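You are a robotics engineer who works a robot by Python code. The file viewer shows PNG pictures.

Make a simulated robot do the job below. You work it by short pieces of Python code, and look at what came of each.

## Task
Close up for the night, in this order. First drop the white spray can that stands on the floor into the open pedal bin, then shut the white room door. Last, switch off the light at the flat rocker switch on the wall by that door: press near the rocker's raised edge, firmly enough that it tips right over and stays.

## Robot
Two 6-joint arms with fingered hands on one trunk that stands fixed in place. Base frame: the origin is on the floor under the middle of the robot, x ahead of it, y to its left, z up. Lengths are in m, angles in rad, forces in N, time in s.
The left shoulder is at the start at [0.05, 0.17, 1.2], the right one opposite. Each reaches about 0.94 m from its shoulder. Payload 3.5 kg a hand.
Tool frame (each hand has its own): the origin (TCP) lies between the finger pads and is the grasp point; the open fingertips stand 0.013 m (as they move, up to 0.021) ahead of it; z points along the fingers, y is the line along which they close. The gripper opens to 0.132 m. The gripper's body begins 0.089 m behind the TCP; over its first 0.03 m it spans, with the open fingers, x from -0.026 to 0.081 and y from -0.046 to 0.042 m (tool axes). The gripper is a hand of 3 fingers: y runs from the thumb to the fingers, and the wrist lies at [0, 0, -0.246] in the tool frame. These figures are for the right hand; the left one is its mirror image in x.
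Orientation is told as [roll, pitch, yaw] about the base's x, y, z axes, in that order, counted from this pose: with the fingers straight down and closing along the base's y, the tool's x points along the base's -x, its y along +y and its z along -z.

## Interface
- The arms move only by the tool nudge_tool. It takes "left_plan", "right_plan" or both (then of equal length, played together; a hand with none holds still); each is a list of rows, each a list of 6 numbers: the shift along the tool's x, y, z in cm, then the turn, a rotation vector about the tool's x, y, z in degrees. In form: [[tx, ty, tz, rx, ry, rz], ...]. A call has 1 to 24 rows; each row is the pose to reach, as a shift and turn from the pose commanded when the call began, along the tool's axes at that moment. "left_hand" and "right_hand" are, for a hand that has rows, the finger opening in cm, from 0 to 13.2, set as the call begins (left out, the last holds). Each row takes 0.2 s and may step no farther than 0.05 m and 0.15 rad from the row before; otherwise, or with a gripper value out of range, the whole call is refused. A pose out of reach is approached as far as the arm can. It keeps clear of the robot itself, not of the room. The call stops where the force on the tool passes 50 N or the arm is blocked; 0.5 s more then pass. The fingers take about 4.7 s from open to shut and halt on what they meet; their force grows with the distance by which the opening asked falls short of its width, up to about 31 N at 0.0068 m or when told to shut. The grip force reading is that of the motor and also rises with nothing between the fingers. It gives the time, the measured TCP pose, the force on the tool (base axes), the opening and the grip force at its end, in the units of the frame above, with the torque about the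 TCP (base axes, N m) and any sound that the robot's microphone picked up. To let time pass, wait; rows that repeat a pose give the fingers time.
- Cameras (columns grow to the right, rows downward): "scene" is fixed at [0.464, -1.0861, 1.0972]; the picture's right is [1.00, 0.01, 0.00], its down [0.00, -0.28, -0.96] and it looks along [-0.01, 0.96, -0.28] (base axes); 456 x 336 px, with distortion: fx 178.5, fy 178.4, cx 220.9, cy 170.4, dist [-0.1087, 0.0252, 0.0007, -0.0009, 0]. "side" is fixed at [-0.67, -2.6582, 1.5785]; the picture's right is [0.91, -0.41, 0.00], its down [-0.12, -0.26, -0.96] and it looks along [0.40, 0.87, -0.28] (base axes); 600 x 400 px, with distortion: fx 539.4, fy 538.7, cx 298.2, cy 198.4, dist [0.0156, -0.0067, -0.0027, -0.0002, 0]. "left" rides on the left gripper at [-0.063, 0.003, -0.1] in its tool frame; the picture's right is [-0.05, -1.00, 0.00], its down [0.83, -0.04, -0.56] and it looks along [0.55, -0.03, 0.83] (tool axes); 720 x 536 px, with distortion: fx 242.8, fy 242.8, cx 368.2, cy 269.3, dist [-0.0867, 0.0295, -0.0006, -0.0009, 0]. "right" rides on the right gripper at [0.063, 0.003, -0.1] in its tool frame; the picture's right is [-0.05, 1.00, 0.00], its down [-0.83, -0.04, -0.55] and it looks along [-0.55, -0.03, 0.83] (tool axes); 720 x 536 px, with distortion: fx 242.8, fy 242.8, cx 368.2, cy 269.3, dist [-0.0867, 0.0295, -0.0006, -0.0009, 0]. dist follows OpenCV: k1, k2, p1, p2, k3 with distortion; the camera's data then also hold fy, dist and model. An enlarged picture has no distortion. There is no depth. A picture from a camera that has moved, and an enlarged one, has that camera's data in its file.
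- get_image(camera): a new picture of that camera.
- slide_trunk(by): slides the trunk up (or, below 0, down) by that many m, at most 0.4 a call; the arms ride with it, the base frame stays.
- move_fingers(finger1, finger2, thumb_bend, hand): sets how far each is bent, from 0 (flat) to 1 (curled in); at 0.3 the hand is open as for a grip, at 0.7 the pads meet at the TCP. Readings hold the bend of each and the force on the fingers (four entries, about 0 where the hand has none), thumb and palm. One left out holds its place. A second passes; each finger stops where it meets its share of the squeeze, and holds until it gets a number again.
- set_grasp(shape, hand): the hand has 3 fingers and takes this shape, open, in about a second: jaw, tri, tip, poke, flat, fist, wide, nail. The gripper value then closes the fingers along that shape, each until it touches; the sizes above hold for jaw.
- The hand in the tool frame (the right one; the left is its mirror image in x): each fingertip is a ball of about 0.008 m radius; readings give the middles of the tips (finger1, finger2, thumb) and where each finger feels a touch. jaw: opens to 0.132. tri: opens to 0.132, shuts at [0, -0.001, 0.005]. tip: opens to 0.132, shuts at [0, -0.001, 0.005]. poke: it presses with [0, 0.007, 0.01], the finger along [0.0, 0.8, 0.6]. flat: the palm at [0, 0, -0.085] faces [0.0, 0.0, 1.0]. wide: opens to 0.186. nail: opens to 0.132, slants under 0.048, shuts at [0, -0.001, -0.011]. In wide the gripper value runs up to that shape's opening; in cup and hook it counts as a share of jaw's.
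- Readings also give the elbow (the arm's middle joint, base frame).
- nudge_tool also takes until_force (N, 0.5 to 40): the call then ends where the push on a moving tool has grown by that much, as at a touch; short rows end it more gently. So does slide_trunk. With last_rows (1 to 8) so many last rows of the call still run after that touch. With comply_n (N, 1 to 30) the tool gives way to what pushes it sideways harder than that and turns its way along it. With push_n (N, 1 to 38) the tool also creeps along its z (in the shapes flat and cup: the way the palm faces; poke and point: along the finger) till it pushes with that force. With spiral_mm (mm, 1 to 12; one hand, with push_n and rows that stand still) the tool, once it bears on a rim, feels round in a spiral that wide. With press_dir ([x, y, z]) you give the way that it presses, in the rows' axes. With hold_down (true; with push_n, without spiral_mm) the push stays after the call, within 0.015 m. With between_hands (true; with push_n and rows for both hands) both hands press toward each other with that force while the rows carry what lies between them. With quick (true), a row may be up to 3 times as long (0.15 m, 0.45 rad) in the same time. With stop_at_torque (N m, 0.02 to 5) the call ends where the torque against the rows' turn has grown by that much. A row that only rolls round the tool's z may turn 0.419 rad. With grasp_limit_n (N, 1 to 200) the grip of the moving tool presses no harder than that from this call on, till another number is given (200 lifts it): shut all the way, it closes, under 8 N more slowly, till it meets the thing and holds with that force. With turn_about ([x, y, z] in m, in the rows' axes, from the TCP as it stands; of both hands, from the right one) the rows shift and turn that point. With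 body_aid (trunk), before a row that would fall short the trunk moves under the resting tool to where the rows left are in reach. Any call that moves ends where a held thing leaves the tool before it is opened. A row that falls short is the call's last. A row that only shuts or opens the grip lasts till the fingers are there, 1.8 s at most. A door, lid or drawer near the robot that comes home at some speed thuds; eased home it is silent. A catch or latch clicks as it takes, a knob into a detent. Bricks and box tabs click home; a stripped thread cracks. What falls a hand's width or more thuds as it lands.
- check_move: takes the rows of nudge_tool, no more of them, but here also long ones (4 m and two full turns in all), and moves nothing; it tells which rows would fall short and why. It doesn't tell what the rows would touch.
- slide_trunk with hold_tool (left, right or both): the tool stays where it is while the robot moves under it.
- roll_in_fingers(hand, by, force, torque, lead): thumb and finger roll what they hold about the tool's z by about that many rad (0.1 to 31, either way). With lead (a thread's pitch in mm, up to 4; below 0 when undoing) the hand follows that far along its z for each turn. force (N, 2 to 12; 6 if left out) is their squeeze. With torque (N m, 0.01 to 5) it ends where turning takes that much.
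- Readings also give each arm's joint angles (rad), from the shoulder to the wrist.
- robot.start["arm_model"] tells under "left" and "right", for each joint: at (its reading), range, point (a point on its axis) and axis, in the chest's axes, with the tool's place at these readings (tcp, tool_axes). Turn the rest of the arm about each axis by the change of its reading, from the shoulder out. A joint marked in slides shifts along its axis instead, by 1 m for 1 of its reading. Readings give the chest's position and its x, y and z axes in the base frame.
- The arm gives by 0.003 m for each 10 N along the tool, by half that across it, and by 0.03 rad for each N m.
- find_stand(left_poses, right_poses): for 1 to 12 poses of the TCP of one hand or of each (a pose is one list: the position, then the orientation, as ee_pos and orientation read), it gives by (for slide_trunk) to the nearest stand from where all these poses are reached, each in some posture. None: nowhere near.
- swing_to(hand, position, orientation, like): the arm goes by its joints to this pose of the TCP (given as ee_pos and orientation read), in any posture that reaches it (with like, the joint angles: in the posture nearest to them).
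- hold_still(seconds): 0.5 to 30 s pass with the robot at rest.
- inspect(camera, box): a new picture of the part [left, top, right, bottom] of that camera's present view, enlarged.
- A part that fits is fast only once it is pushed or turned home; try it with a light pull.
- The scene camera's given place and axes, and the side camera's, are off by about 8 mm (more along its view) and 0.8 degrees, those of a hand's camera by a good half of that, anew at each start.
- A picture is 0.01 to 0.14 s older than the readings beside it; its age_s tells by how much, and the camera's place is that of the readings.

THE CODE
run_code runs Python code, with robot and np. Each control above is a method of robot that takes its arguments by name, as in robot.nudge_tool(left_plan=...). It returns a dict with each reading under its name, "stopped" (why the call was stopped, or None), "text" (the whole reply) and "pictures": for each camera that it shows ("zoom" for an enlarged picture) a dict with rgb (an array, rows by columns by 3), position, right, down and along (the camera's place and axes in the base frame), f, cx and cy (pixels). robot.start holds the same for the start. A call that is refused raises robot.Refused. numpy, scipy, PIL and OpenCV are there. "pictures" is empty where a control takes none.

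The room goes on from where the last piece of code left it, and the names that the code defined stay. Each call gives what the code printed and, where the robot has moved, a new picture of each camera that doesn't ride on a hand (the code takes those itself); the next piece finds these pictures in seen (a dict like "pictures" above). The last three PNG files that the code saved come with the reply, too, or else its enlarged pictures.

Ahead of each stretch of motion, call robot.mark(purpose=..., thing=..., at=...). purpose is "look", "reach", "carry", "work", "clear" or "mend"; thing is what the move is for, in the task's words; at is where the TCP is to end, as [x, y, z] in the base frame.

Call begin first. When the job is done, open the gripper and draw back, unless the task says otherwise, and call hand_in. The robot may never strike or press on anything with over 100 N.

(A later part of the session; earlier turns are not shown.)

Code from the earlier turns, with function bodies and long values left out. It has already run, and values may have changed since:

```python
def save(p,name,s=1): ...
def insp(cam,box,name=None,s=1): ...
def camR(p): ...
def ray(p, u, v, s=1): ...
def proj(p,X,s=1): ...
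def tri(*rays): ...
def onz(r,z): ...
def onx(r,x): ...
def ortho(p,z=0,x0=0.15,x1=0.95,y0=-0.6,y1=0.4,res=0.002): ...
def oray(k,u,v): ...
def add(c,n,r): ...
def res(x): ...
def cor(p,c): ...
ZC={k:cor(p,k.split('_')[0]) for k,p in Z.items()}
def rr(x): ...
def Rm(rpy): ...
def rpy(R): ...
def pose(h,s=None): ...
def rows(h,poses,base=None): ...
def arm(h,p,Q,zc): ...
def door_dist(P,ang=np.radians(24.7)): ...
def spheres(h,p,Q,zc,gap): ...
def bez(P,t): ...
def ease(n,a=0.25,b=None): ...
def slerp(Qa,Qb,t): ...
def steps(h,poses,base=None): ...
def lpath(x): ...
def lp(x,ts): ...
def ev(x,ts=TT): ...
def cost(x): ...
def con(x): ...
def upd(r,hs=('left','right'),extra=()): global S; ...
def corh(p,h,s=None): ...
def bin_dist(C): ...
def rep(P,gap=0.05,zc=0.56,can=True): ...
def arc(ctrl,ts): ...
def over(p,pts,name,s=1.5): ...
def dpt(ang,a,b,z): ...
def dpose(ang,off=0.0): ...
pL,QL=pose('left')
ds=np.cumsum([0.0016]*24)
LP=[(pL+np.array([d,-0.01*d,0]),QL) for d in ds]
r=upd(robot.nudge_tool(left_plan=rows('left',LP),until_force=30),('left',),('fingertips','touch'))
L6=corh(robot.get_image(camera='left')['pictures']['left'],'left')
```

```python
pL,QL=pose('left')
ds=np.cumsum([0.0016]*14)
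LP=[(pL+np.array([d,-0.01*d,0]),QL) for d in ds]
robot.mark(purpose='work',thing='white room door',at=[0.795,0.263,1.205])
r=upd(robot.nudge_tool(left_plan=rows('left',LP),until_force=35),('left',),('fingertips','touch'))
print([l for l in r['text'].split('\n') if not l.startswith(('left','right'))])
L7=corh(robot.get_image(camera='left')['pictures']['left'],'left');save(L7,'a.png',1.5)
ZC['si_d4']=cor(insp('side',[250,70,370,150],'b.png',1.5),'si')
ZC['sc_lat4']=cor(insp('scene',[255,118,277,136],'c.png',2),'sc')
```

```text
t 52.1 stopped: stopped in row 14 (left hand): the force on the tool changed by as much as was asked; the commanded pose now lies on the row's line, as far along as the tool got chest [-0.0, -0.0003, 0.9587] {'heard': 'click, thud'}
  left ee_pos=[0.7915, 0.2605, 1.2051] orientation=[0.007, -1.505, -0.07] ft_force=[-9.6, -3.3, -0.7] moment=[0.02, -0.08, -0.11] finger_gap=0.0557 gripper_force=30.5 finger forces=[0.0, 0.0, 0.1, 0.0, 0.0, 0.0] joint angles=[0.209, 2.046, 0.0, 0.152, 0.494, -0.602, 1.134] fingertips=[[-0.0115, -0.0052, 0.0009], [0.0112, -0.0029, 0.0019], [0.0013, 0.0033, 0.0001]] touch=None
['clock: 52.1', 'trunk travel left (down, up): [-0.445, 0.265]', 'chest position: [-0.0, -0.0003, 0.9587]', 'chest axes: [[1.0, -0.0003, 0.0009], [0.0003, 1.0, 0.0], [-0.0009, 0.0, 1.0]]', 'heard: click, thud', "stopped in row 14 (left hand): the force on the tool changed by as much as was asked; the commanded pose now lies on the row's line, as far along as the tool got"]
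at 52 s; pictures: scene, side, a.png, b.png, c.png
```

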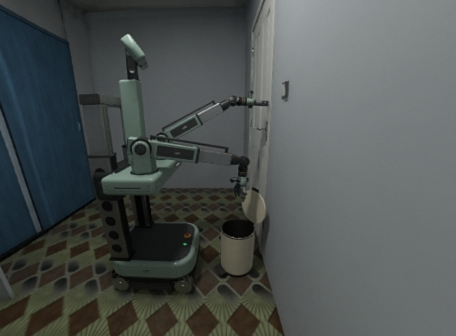

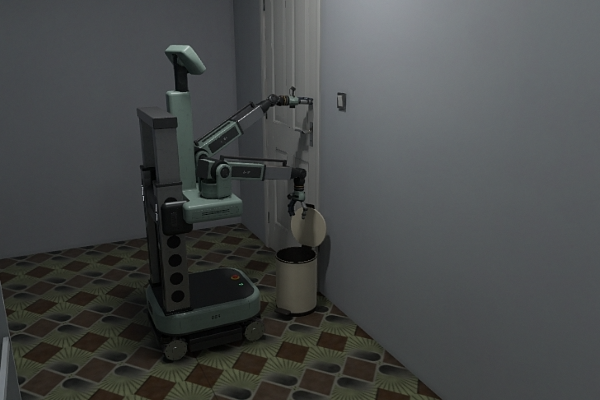

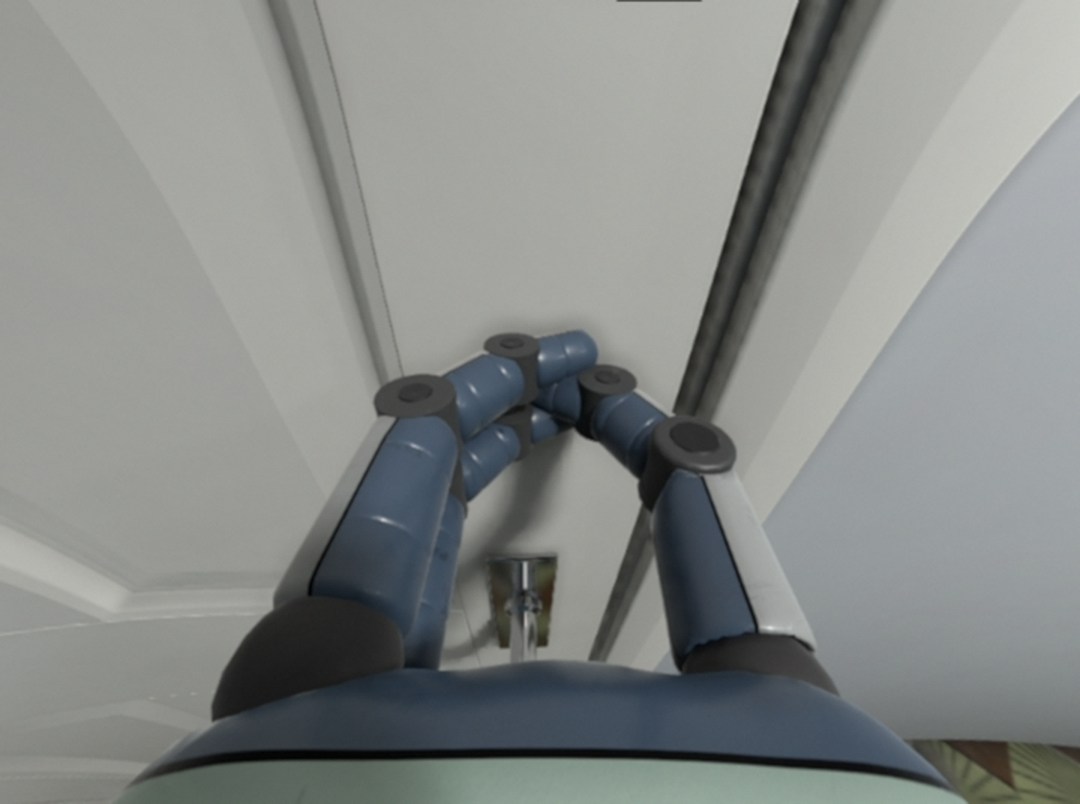

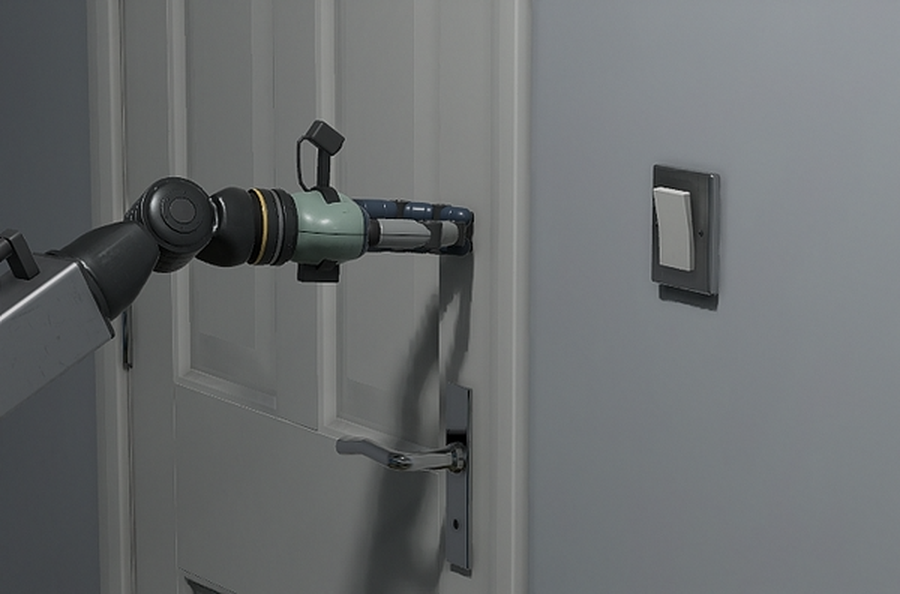

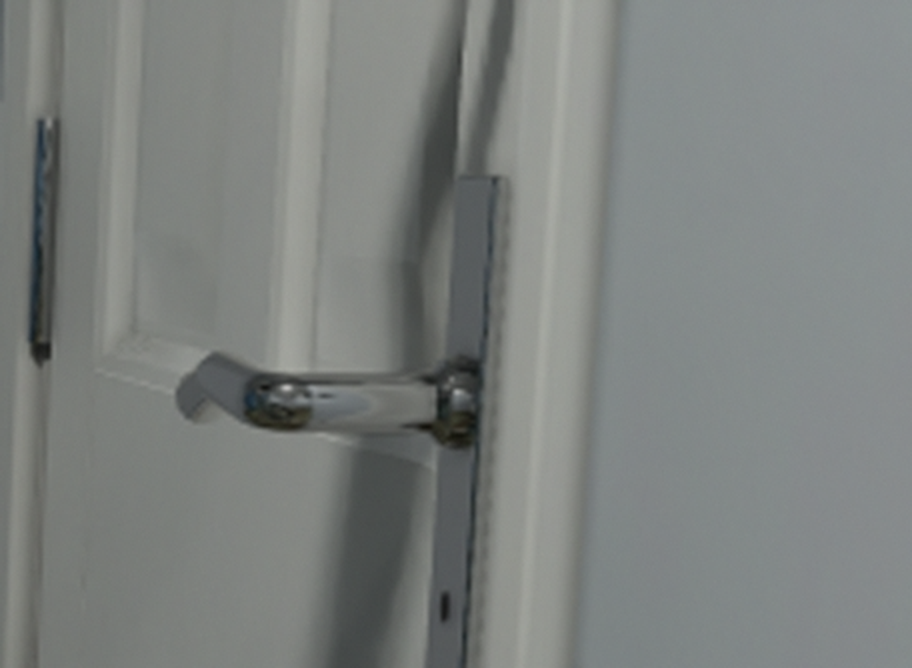

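```python
robot.mark(purpose='reach',thing='rocker switch',at=[0.766,-0.102,1.262])
r=upd(robot.set_grasp(shape='poke',hand='right'),('left','right'),('fingertips','bend'))
R9=robot.get_image(camera='right')['pictures']['right'];save(R9,'a.png',1.5)
_=insp('side',[265,165,335,225],'b.png',1.5)
```

```text
t 53.8 stopped: None chest [0.0004, 0.0, 0.9587] {}
  left ee_pos=[0.7924, 0.2625, 1.2054] orientation=[0.006, -1.504, -0.064] ft_force=[-3.4, -1.2, 0.7] moment=[0.0, -0.05, -0.03] finger_gap=0.0001 gripper_force=31.0 finger forces=[0.0, 0.0, 0.0, 0.0, 0.0, 0.0] joint angles=[0.211, 2.046, 0.0, 0.154, 0.49, -0.602, 1.138] fingertips=[[-0.0118, -0.0059, -0.0012], [0.012, -0.0044, 0.0007], [-0.0001, 0.0041, -0.0037]] bend=[0.77, 0.76, 0.77]
  right ee_pos=[0.5891, 0.0228, 0.5877] orientation=[0.003, 0.069, 0.348] ft_force=[-0.5, 0.4, -0.5] moment=[0.02, 0.02, 0.03] finger_gap=0.0 gripper_force=0.0 finger forces=[0.0, 0.0, 0.1, 0.1, 0.1, 0.0] joint angles=[-0.342, 1.361, 0.0, 0.182, 0.003, -1.431, -1.576] fingertips=[[0.012, 0.0157, -0.0176], [-0.0119, 0.0151, -0.018], [0.0, 0.0247, -0.0147]] bend=[0.72, 0.73, 1.0]
at 54 s; pictures: scene, side, a.png, b.png
```

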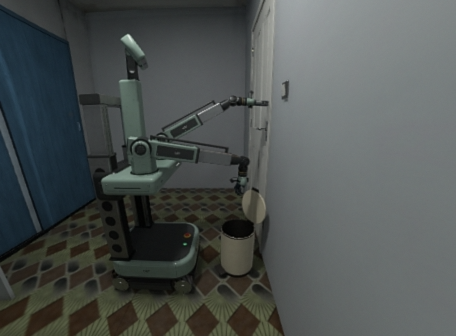

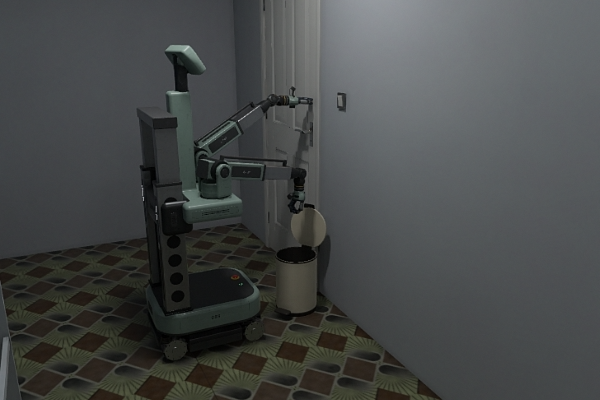

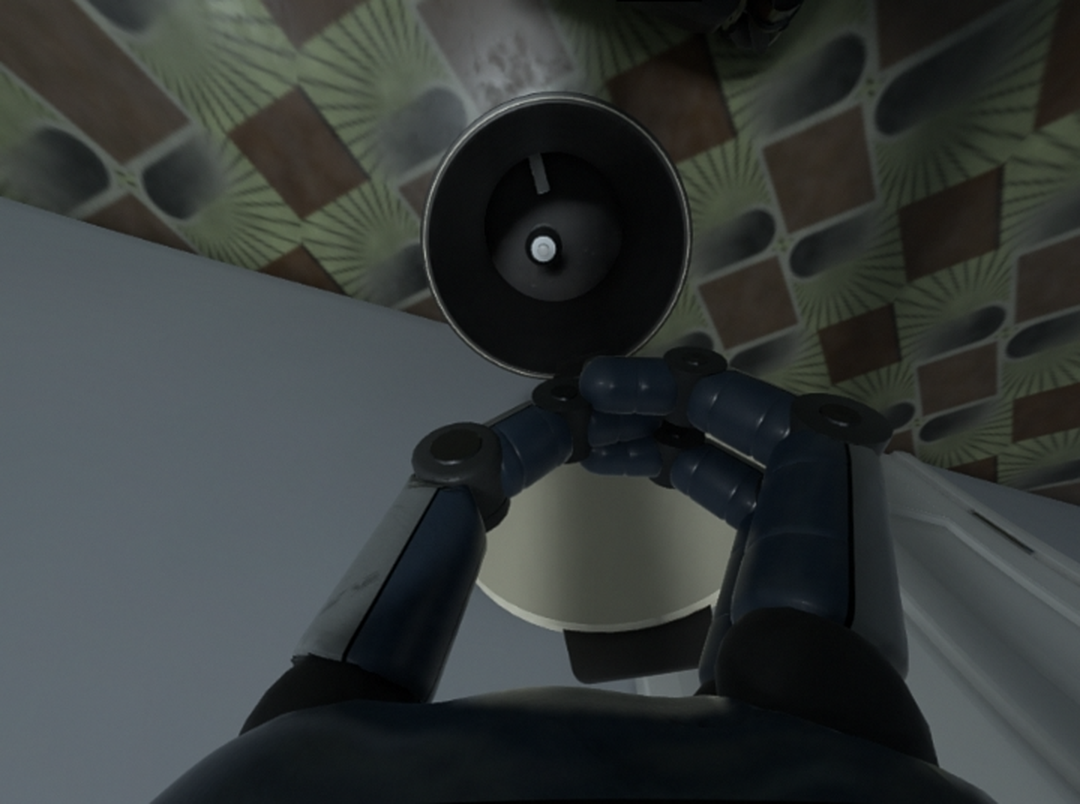

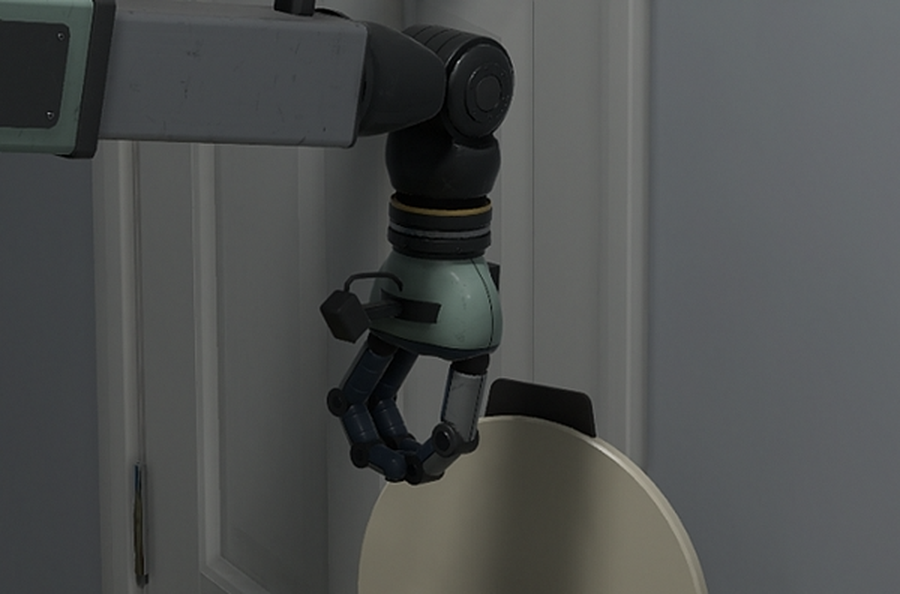

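```python
import time
time.sleep(1.5)
g=robot.get_image(camera='right');print(g['text']);save(g['pictures']['right'],'a.png',1.5)
_=insp('side',[278,190,318,220],'b.png',1.5)
```

```text
taken
at 54 s; pictures: a.png, b.png
```

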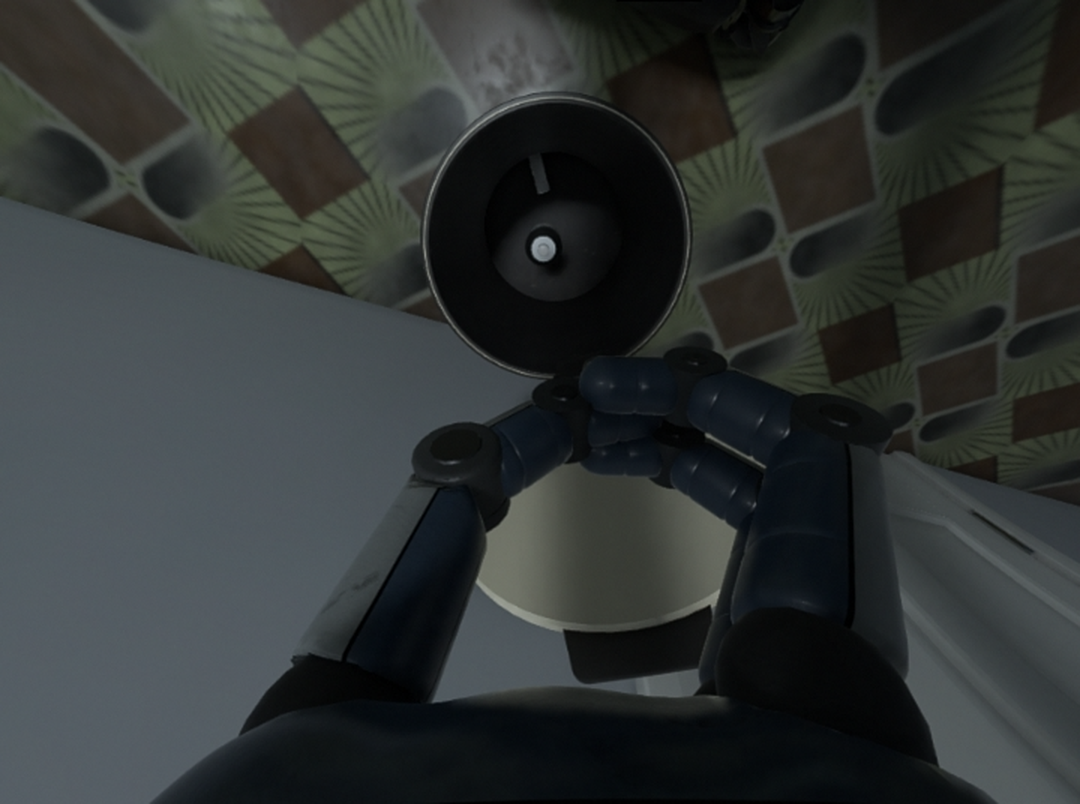

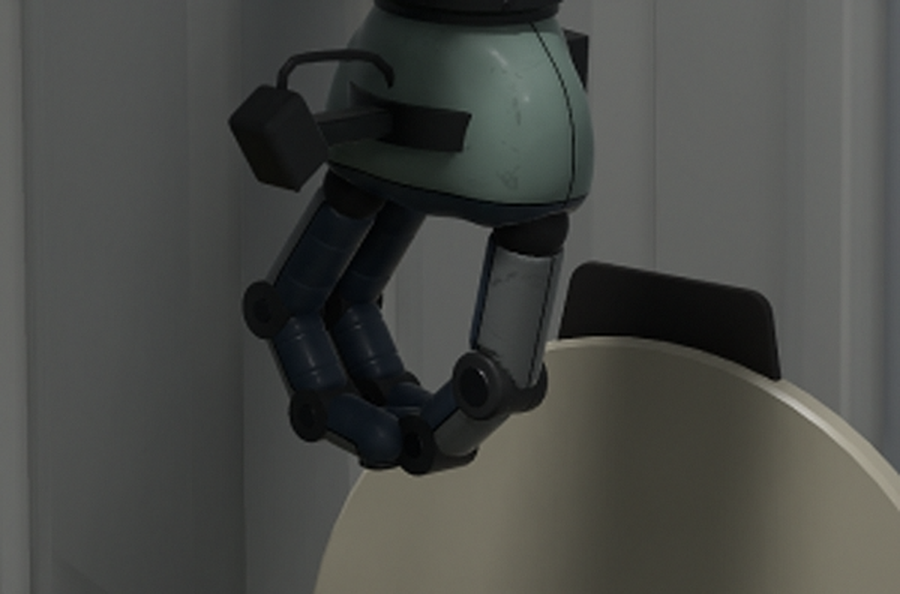

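```python
pL,QL=pose('left');pR,QR=pose('right')
QS=Rm(np.radians([0,-88,-8]));pS=np.array([0.725,-0.102,1.263])
ts=ease(22,0.25)
P=arc([pR,pR+[0.01,-0.02,0.25],[0.63,-0.10,1.22],pS],ts)
RP=[(p,slerp(QR,QS,t**1.3)) for p,t in zip(P,ts)]
tl=np.r_[ease(10,0.1,0.4),np.ones(12)]
LP=[(pL+np.array([-0.13,0.015,0])*t,QL) for t in tl]
rep(RP[::2]+RP[-1:],0.07,0.959,False);print(steps('right',RP),arm('left',*LP[-1],0.959))
c=robot.check_move(left_plan=rows('left',LP),right_plan=rows('right',RP))['text'];print(c)
assert c.startswith('every row') and min(arm('right',p,Q,0.959)['d'] for p,Q in RP)>0.423
robot.mark(purpose='reach',thing='rocker switch',at=list(map(float,pS)))
r=upd(robot.nudge_tool(left_plan=rows('left',LP),right_plan=rows('right',RP),left_hand=13.2,right_hand=13.2,grasp_limit_n=200),('left','right'),('fingertips','bend','shape'))
R10=corh(robot.get_image(camera='right')['pictures']['right'],'right');save(R10,'a.png',1.5)
ZC['si_d5']=cor(insp('side',[250,70,370,150],'b.png',1.5),'si')
ZC['sc_sw2']=cor(insp('scene',[258,75,298,105],'c.png',2),'sc')
```

```text
[0.589 0.022 0.592] [  0.601 -11.706  82.144   0.232   0.097]
[0.591 0.02  0.623] [ 0.589 -8.83  83.317  0.263  0.102]
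[0.594 0.012 0.685] [ 0.561 -2.889 84.255  0.324  0.128]
[ 0.599 -0.001  0.77 ] [ 0.528  5.638 84.153  0.408  0.187]
[ 0.607 -0.016  0.855] [ 0.502 14.231 82.804  0.491  0.259]
[ 0.616 -0.033  0.939] [ 0.487 22.325 79.971  0.571  0.335]
[ 0.628 -0.051  1.023] [ 0.481 29.269 75.196  0.651  0.415]
[ 0.645 -0.069  1.105] [ 0.485 34.431 68.017  0.726  0.496]
[ 0.669 -0.087  1.186] [ 0.501 37.18  58.05   0.739  0.577]
[ 0.698 -0.099  1.24 ] [ 0.523 36.98  48.709  0.743  0.602]
[ 0.721 -0.102  1.261] [ 0.54  35.515 43.02   0.739  0.607]
[ 0.725 -0.102  1.263] [ 0.542 35.213 42.235  0.738  0.607]
(np.float64(0.04317499686106627), 0.12358513618323902) {'az': np.float64(18.36056966360555), 'el': np.float64(34.22024022511821), 'd': np.float64(0.46733788524641234), 'bend': np.float64(43.18695932367155), 'w': array([0.4174, 0.2917, 1.2218]), 'sh': array([0.0506, 0.17  , 0.959 ])}
every row is in reach
left fingertips at the last pose, as now bent (base frame): [[0.664, 0.271, 1.217], [0.663, 0.272, 1.193], [0.662, 0.281, 1.205]]
right fingertips at the last pose, as now bent (base frame): [[0.708, -0.084, 1.252], [0.709, -0.085, 1.276], [0.713, -0.076, 1.264]]
t 58.8 stopped: None chest [0.0005, -0.0001, 0.9586] {}
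  left ee_pos=[0.6632, 0.2771, 1.2052] orientation=[0.128, -1.501, -0.18] ft_force=[-0.2, -0.1, -0.1] moment=[-0.01, 0.03, 0.0] finger_gap=0.1318 gripper_force=0.1 finger forces=[0.0, 0.0, 0.1, 0.0, 0.0, 0.0] joint angles=[0.314, 2.166, 0.0, 0.049, 0.552, -0.747, 1.112] fingertips=[[-0.0118, 0.0741, 0.0056], [0.0123, 0.0737, 0.0051], [0.0002, -0.0762, 0.0041]] bend=[0.3, 0.3, 0.3] shape=jaw
  right ee_pos=[0.7241, -0.1028, 1.2631] orientation=[-0.107, -1.532, -0.033] ft_force=[0.7, -0.9, -0.3] moment=[-0.01, -0.01, 0.02] finger_gap=0.0 gripper_force=0.0 finger forces=[0.0, 0.1, 0.0, 0.1, 0.0, 0.0] joint angles=[-0.23, 2.187, 0.0, 0.122, -0.565, -0.74, -1.122] fingertips=[[0.012, 0.0184, -0.0217], [-0.0122, 0.0179, -0.022], [0.0001, 0.0268, -0.0199]] bend=[0.72, 0.72, 1.0] shape=poke
at 59 s; pictures: scene, side, a.png, b.png, c.png
```

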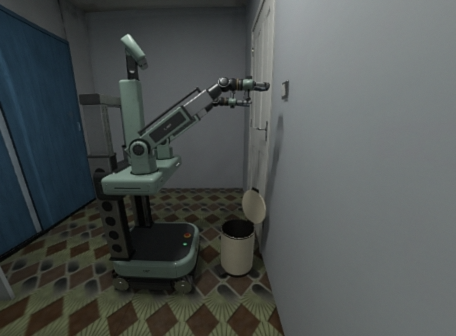

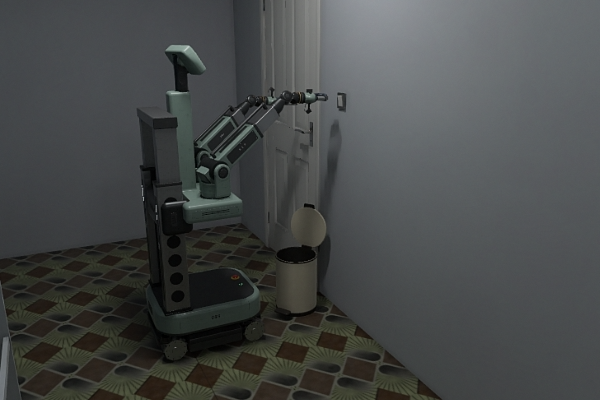

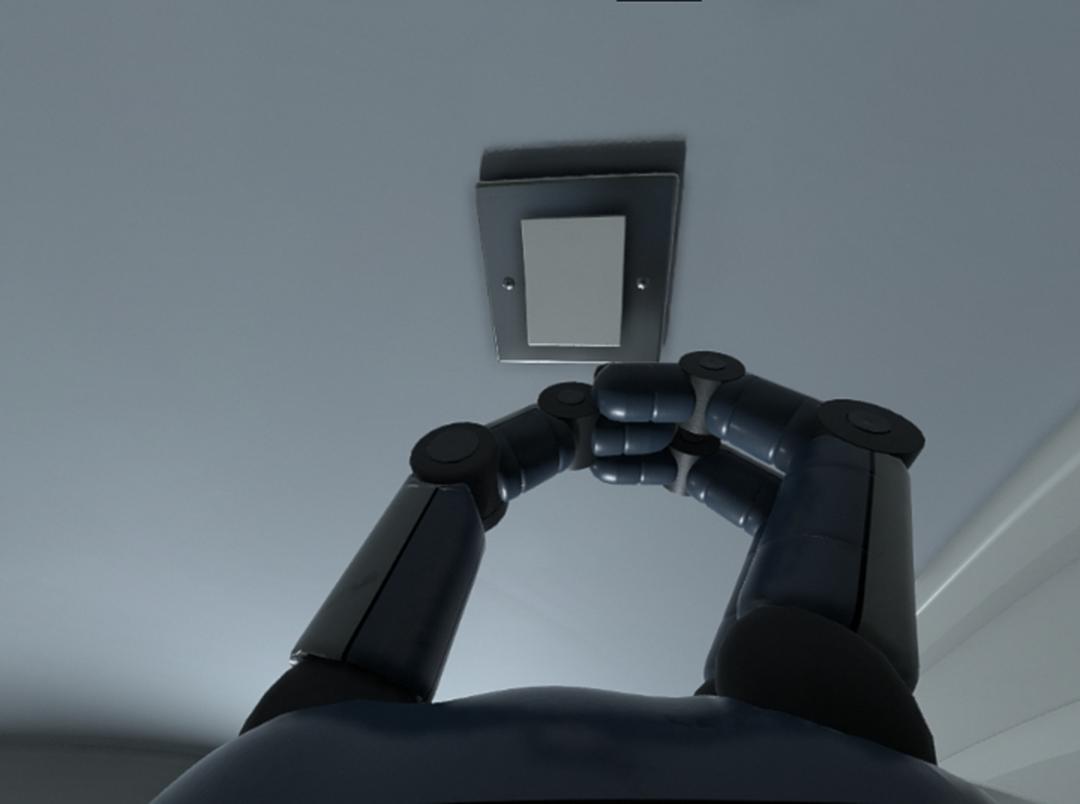

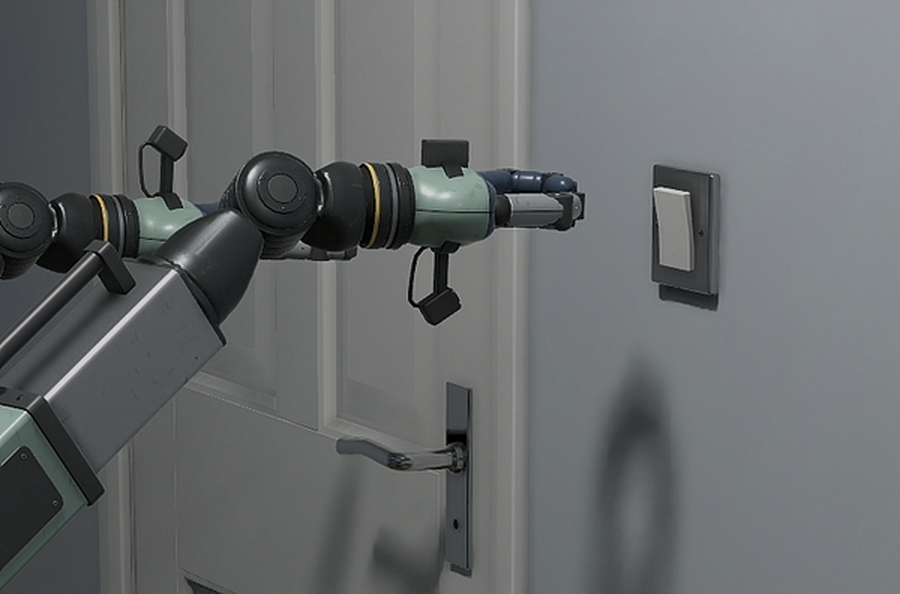

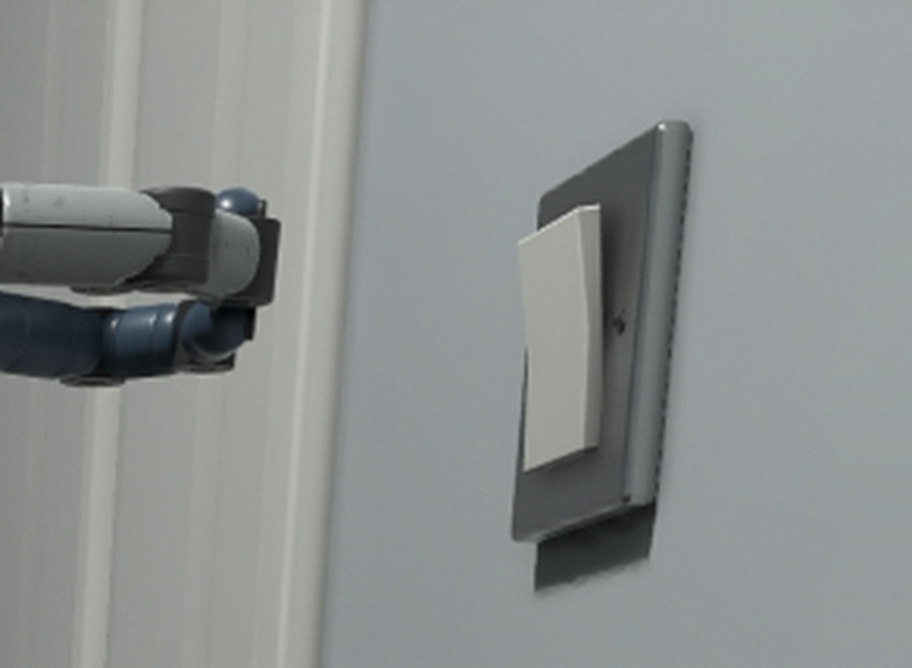

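```python
for n,uv,l,b in [('rtn',(527,344),(441,183),(431,215)),('rtf',(620,346),(338,209),(372,250)),('rbn',(521,220),(399,336),(437,454)),('rbf',(625,215),(304,363),(377,477))]:
    print(n,tri(ray(R10,*uv,1.5),ray(ZC['l_sw'],*l),ray(ZC['sc_sw'],*b,2)))
r=upd(robot.move_fingers(thumb_bend=0.7,hand='right'),('right',),('fingertips','bend','shape'))
R11=corh(robot.get_image(camera='right')['pictures']['right'],'right');save(R11,'a.png',1.5)
ZC['sc_sw3']=cor(insp('scene',[258,75,298,105],'c.png',2),'sc')
```

```text
rtn (array([ 0.7792, -0.1238,  1.271 ]), array([0.0004, 0.0007, 0.0005]))
rtf (array([ 0.7789, -0.0802,  1.2708]), array([0.0003, 0.0003, 0.0005]))
rbn (array([ 0.7858, -0.1239,  1.217 ]), array([0.0012, 0.0012, 0.0012]))
rbf (array([ 0.7851, -0.081 ,  1.2167]), array([0.001 , 0.0012, 0.0011]))
t 59.9 stopped: None chest [0.0005, -0.0001, 0.9586] {}
  right ee_pos=[0.724, -0.1024, 1.2634] orientation=[-0.103, -1.533, -0.033] ft_force=[-0.2, 0.2, -0.3] moment=[0.04, 0.02, -0.04] finger_gap=0.0 gripper_force=0.0 finger forces=[0.0, 0.0, 0.0, 0.0, 0.0, 0.1] joint angles=[-0.232, 2.187, 0.0, 0.122, -0.565, -0.74, -1.122] fingertips=[[0.0135, 0.0153, -0.0235], [-0.0128, 0.0153, -0.0236], [0.0002, 0.0217, -0.023]] bend=[0.74, 0.75, 0.97] shape=fingers
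at 60 s; pictures: scene, side, a.png, c.png
```

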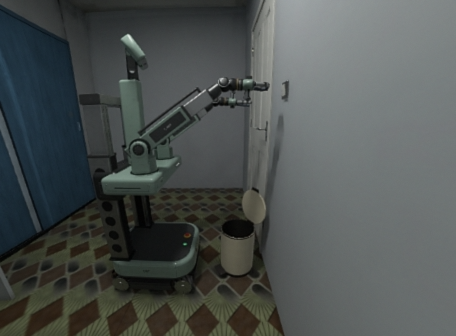

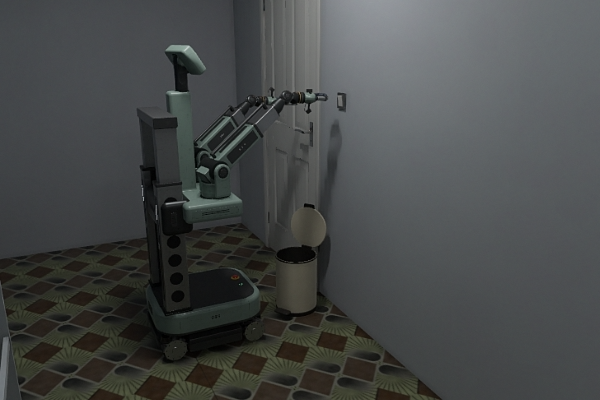

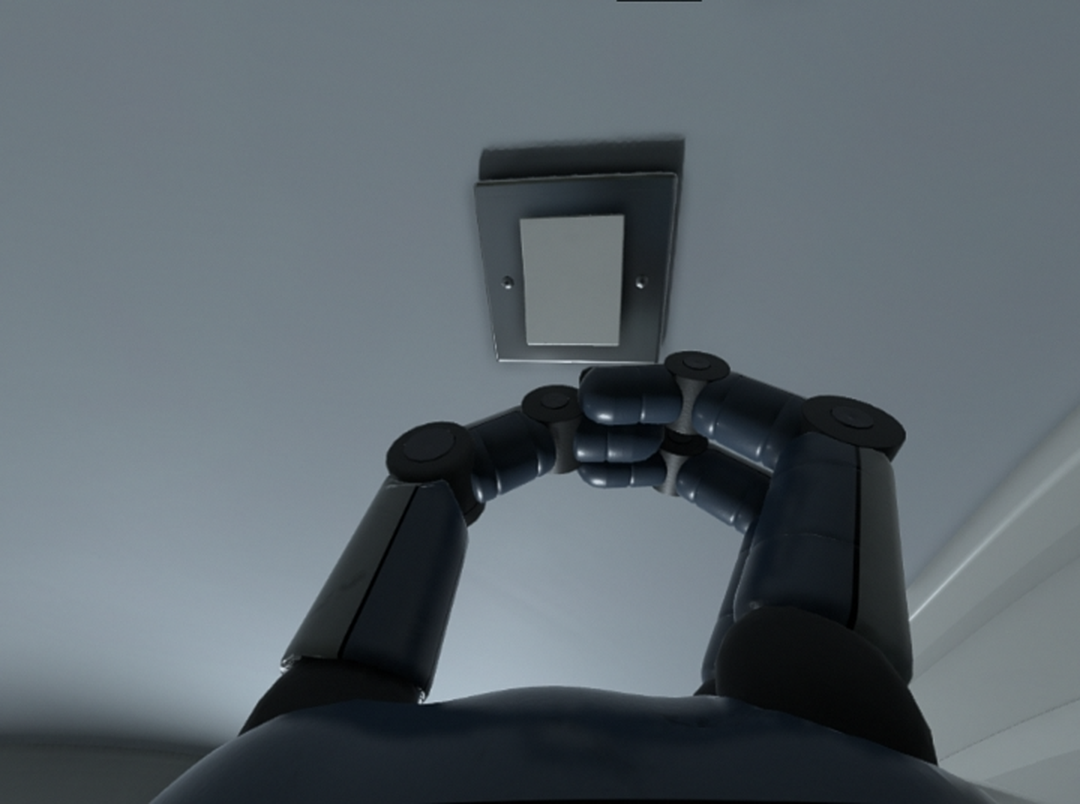

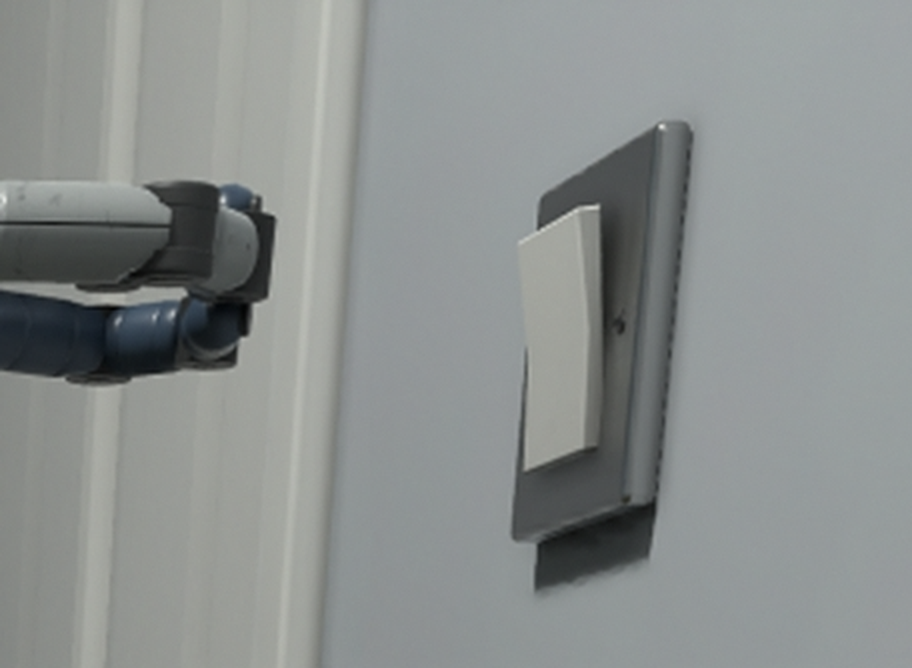

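```python
robot.mark(purpose='mend',thing='rocker switch',at=list(map(float,pose('right')[0])))
r=upd(robot.move_fingers(finger1=0.3,finger2=0.3,thumb_bend=0.65,hand='right'),('right',),('fingertips','bend','shape'))
R11=corh(robot.get_image(camera='right')['pictures']['right'],'right');save(R11,'a.png',1.5)
ZC['sc_sw3']=cor(insp('scene',[258,75,298,105],'c.png',2),'sc')
```

```text
t 61.2 stopped: None chest [0.0005, -0.0001, 0.9586] {}
  right ee_pos=[0.724, -0.1024, 1.2633] orientation=[-0.105, -1.533, -0.033] ft_force=[-0.4, -0.3, -0.8] moment=[0.02, -0.02, 0.06] finger_gap=0.0184 gripper_force=0.1 finger forces=[0.0, 0.0, 0.0, 0.0, 0.0, 0.0] joint angles=[-0.232, 2.187, 0.0, 0.122, -0.565, -0.74, -1.122] fingertips=[[0.0121, 0.024, -0.0083], [-0.0124, 0.0241, -0.0076], [0.0, -0.006, -0.0031]] bend=[0.64, 0.64, 0.68] shape=fingers
at 61 s; pictures: scene, side, a.png, c.png
```

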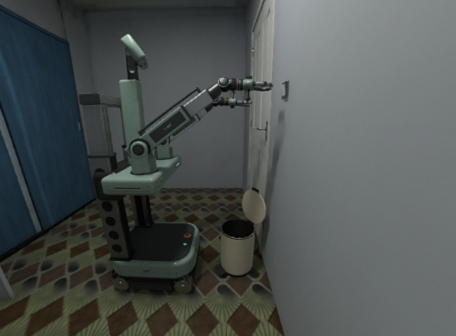

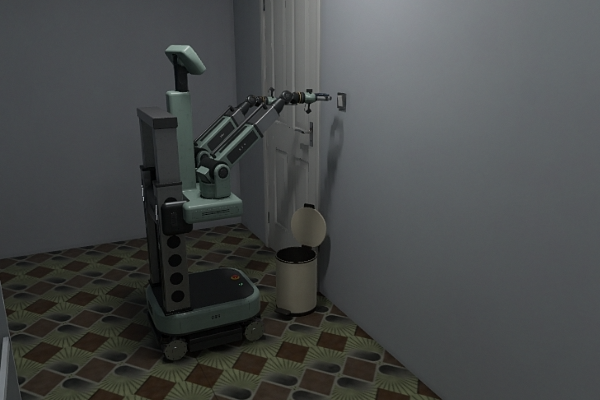

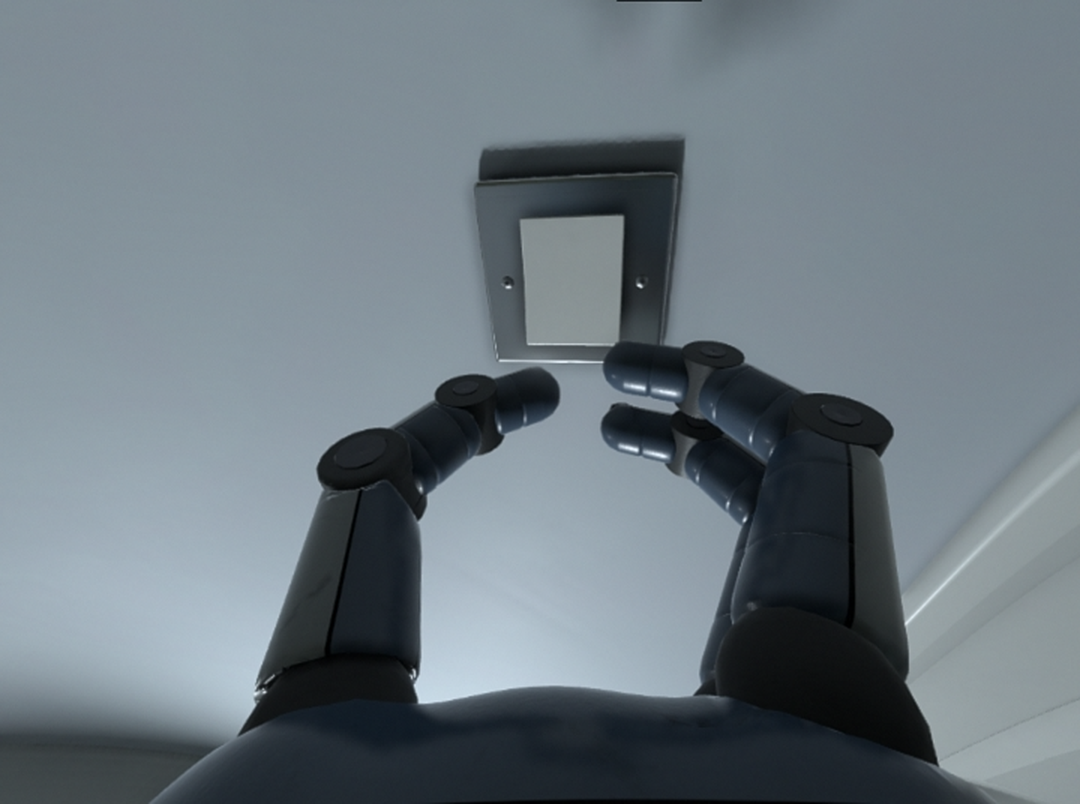

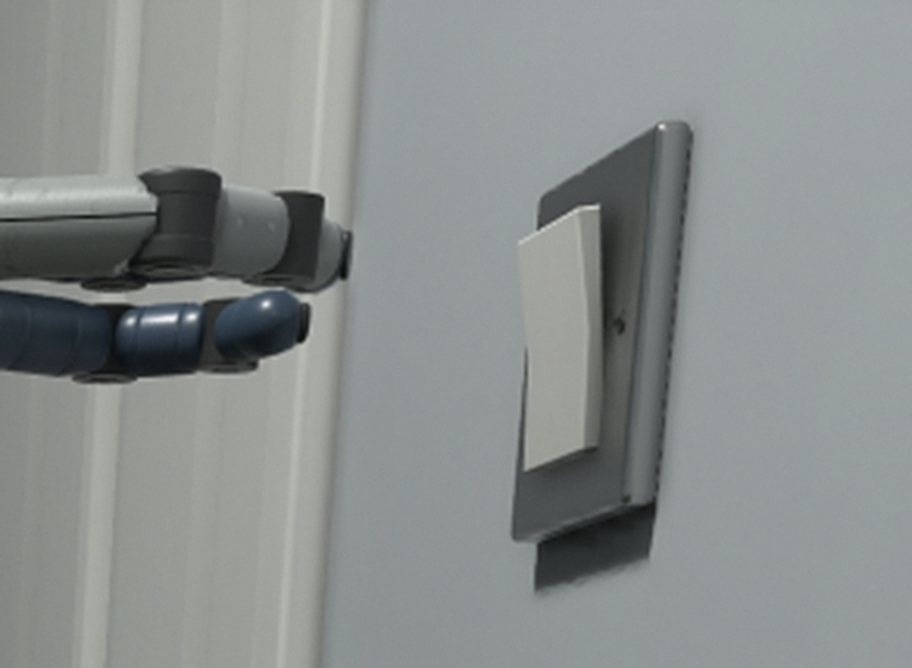

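```python
pR,QR=pose('right')
QS=Rm(np.radians([0,-88,6]));tipT=np.array([0,-0.015,0.004])
tipgoal=np.array([0.7805-0.009-0.012,-0.102,1.262])
pS=tipgoal-QS@tipT
RP=[(pR+(pS-pR)*t,slerp(QR,QS,t)) for t in ease(8,0.3)]
robot.mark(purpose='reach',thing='rocker switch',at=list(map(float,pS)))
r=upd(robot.nudge_tool(right_plan=rows('right',RP)),('right',),('fingertips','bend','shape'))
pR,QR=pose('right');print([pR+QR@np.array(t) for t in r['right_fingertips']])
R12=corh(robot.get_image(camera='right')['pictures']['right'],'right');save(R12,'a.png',1.5)
ZC['sc_sw4']=cor(insp('scene',[262,75,302,105],'c.png',2),'sc')
```

```text
t 63.4 stopped: None chest [0.0005, -0.0001, 0.9586] {}
  right ee_pos=[0.7537, -0.0881, 1.2623] orientation=[0.072, -1.537, 0.029] ft_force=[-0.1, -0.1, 0.1] moment=[-0.03, 0.02, -0.02] finger_gap=0.0761 gripper_force=0.0 finger forces=[0.1, 0.0, 0.1, 0.1, 0.1, 0.1] joint angles=[-0.124, 2.164, 0.0, 0.136, -0.044, -0.628, -1.531] fingertips=[[0.012, 0.0732, 0.0057], [-0.0116, 0.0728, 0.0062], [0.0004, -0.0181, 0.0042]] bend=[0.3, 0.3, 0.65] shape=fingers
[array([ 0.7516, -0.0147,  1.2503]), array([ 0.7529, -0.015 ,  1.2739]), array([ 0.7597, -0.1057,  1.2617])]
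at 63 s; pictures: scene, side, a.png, c.png
```

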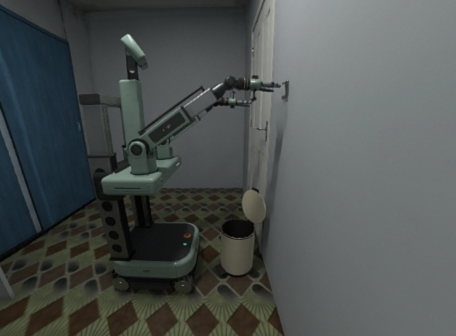

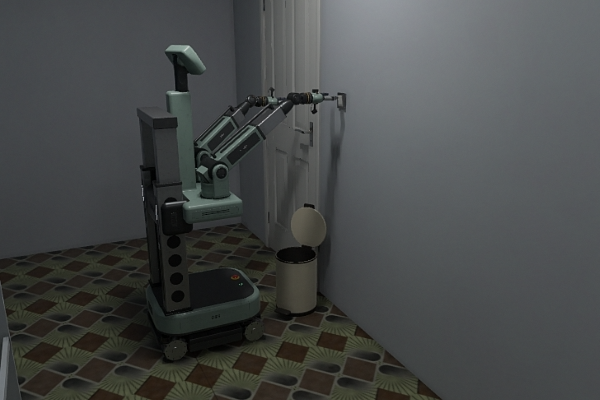

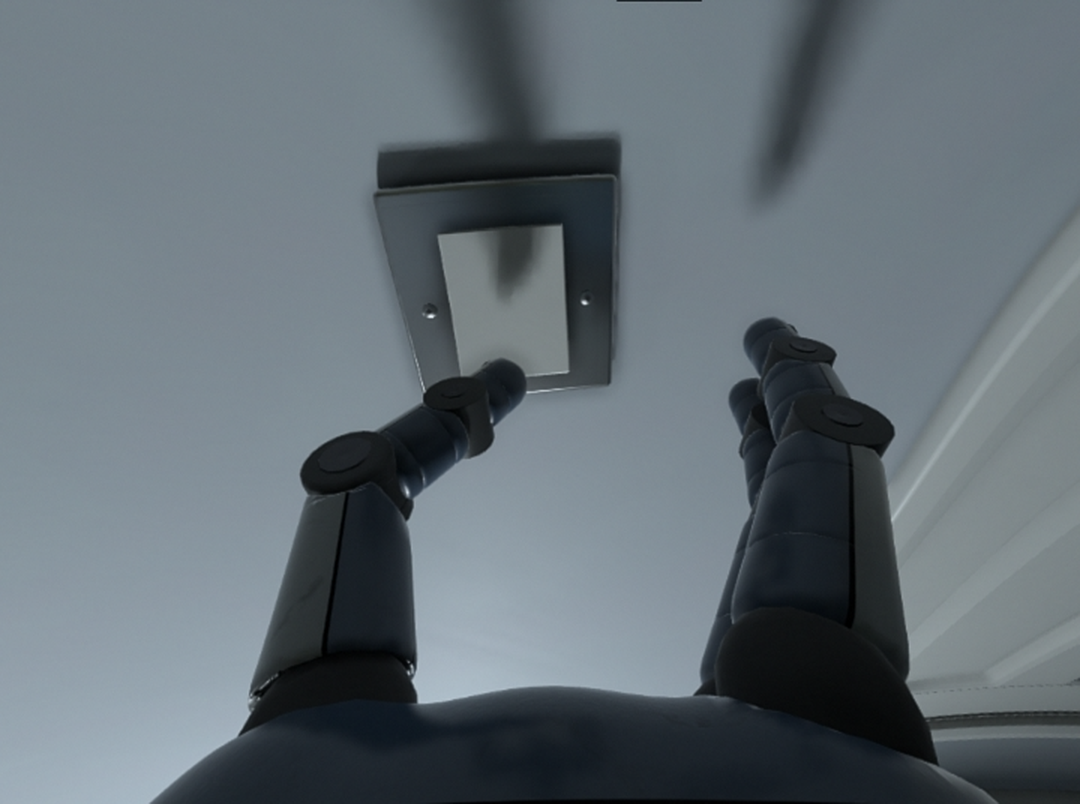

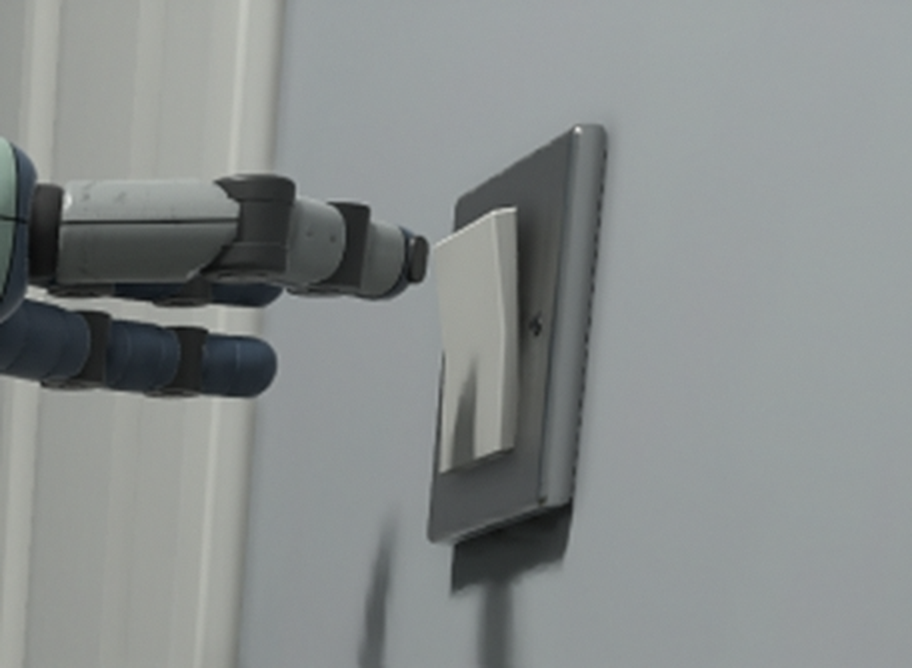

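```python
pR,QR=pose('right')
ds=np.cumsum([0.0027]*3+[0.0016]*12)
RP=[(pR+np.array([d,0.001*min(1,d/0.008),0.0015*min(1,d/0.008)]),QR) for d in ds]
robot.mark(purpose='work',thing='rocker switch',at=list(map(float,pR+[0.018,0.001,0.0015])))
r=upd(robot.nudge_tool(right_plan=rows('right',RP),until_force=12),('right',),('fingertips','bend'))
R13=corh(robot.get_image(camera='right')['pictures']['right'],'right');save(R13,'a.png',1.5)
ZC['sc_sw5']=cor(insp('scene',[262,75,302,105],'c.png',2),'sc')
```

```text
t 67.1 stopped: stopped in row 15 (right hand): the force on the tool changed by as much as was asked; the commanded pose now lies on the row's line, as far along as the tool got chest [-0.0013, -0.0004, 0.9594] {'heard': 'click'}
  right ee_pos=[0.769, -0.0874, 1.2656] orientation=[0.072, -1.534, 0.022] ft_force=[-14.4, 1.6, -1.5] moment=[0.02, 0.13, -0.15] finger_gap=0.0722 gripper_force=6.6 finger forces=[0.1, 0.0, 0.0, 0.0, 13.7, 0.0] joint angles=[-0.124, 2.152, 0.0, 0.154, -0.052, -0.62, -1.525] fingertips=[[0.0123, 0.0741, 0.0058], [-0.0127, 0.075, 0.0052], [-0.0007, -0.0128, 0.0046]] bend=[0.3, 0.3, 0.69]
at 67 s; pictures: scene, side, a.png, c.png
```

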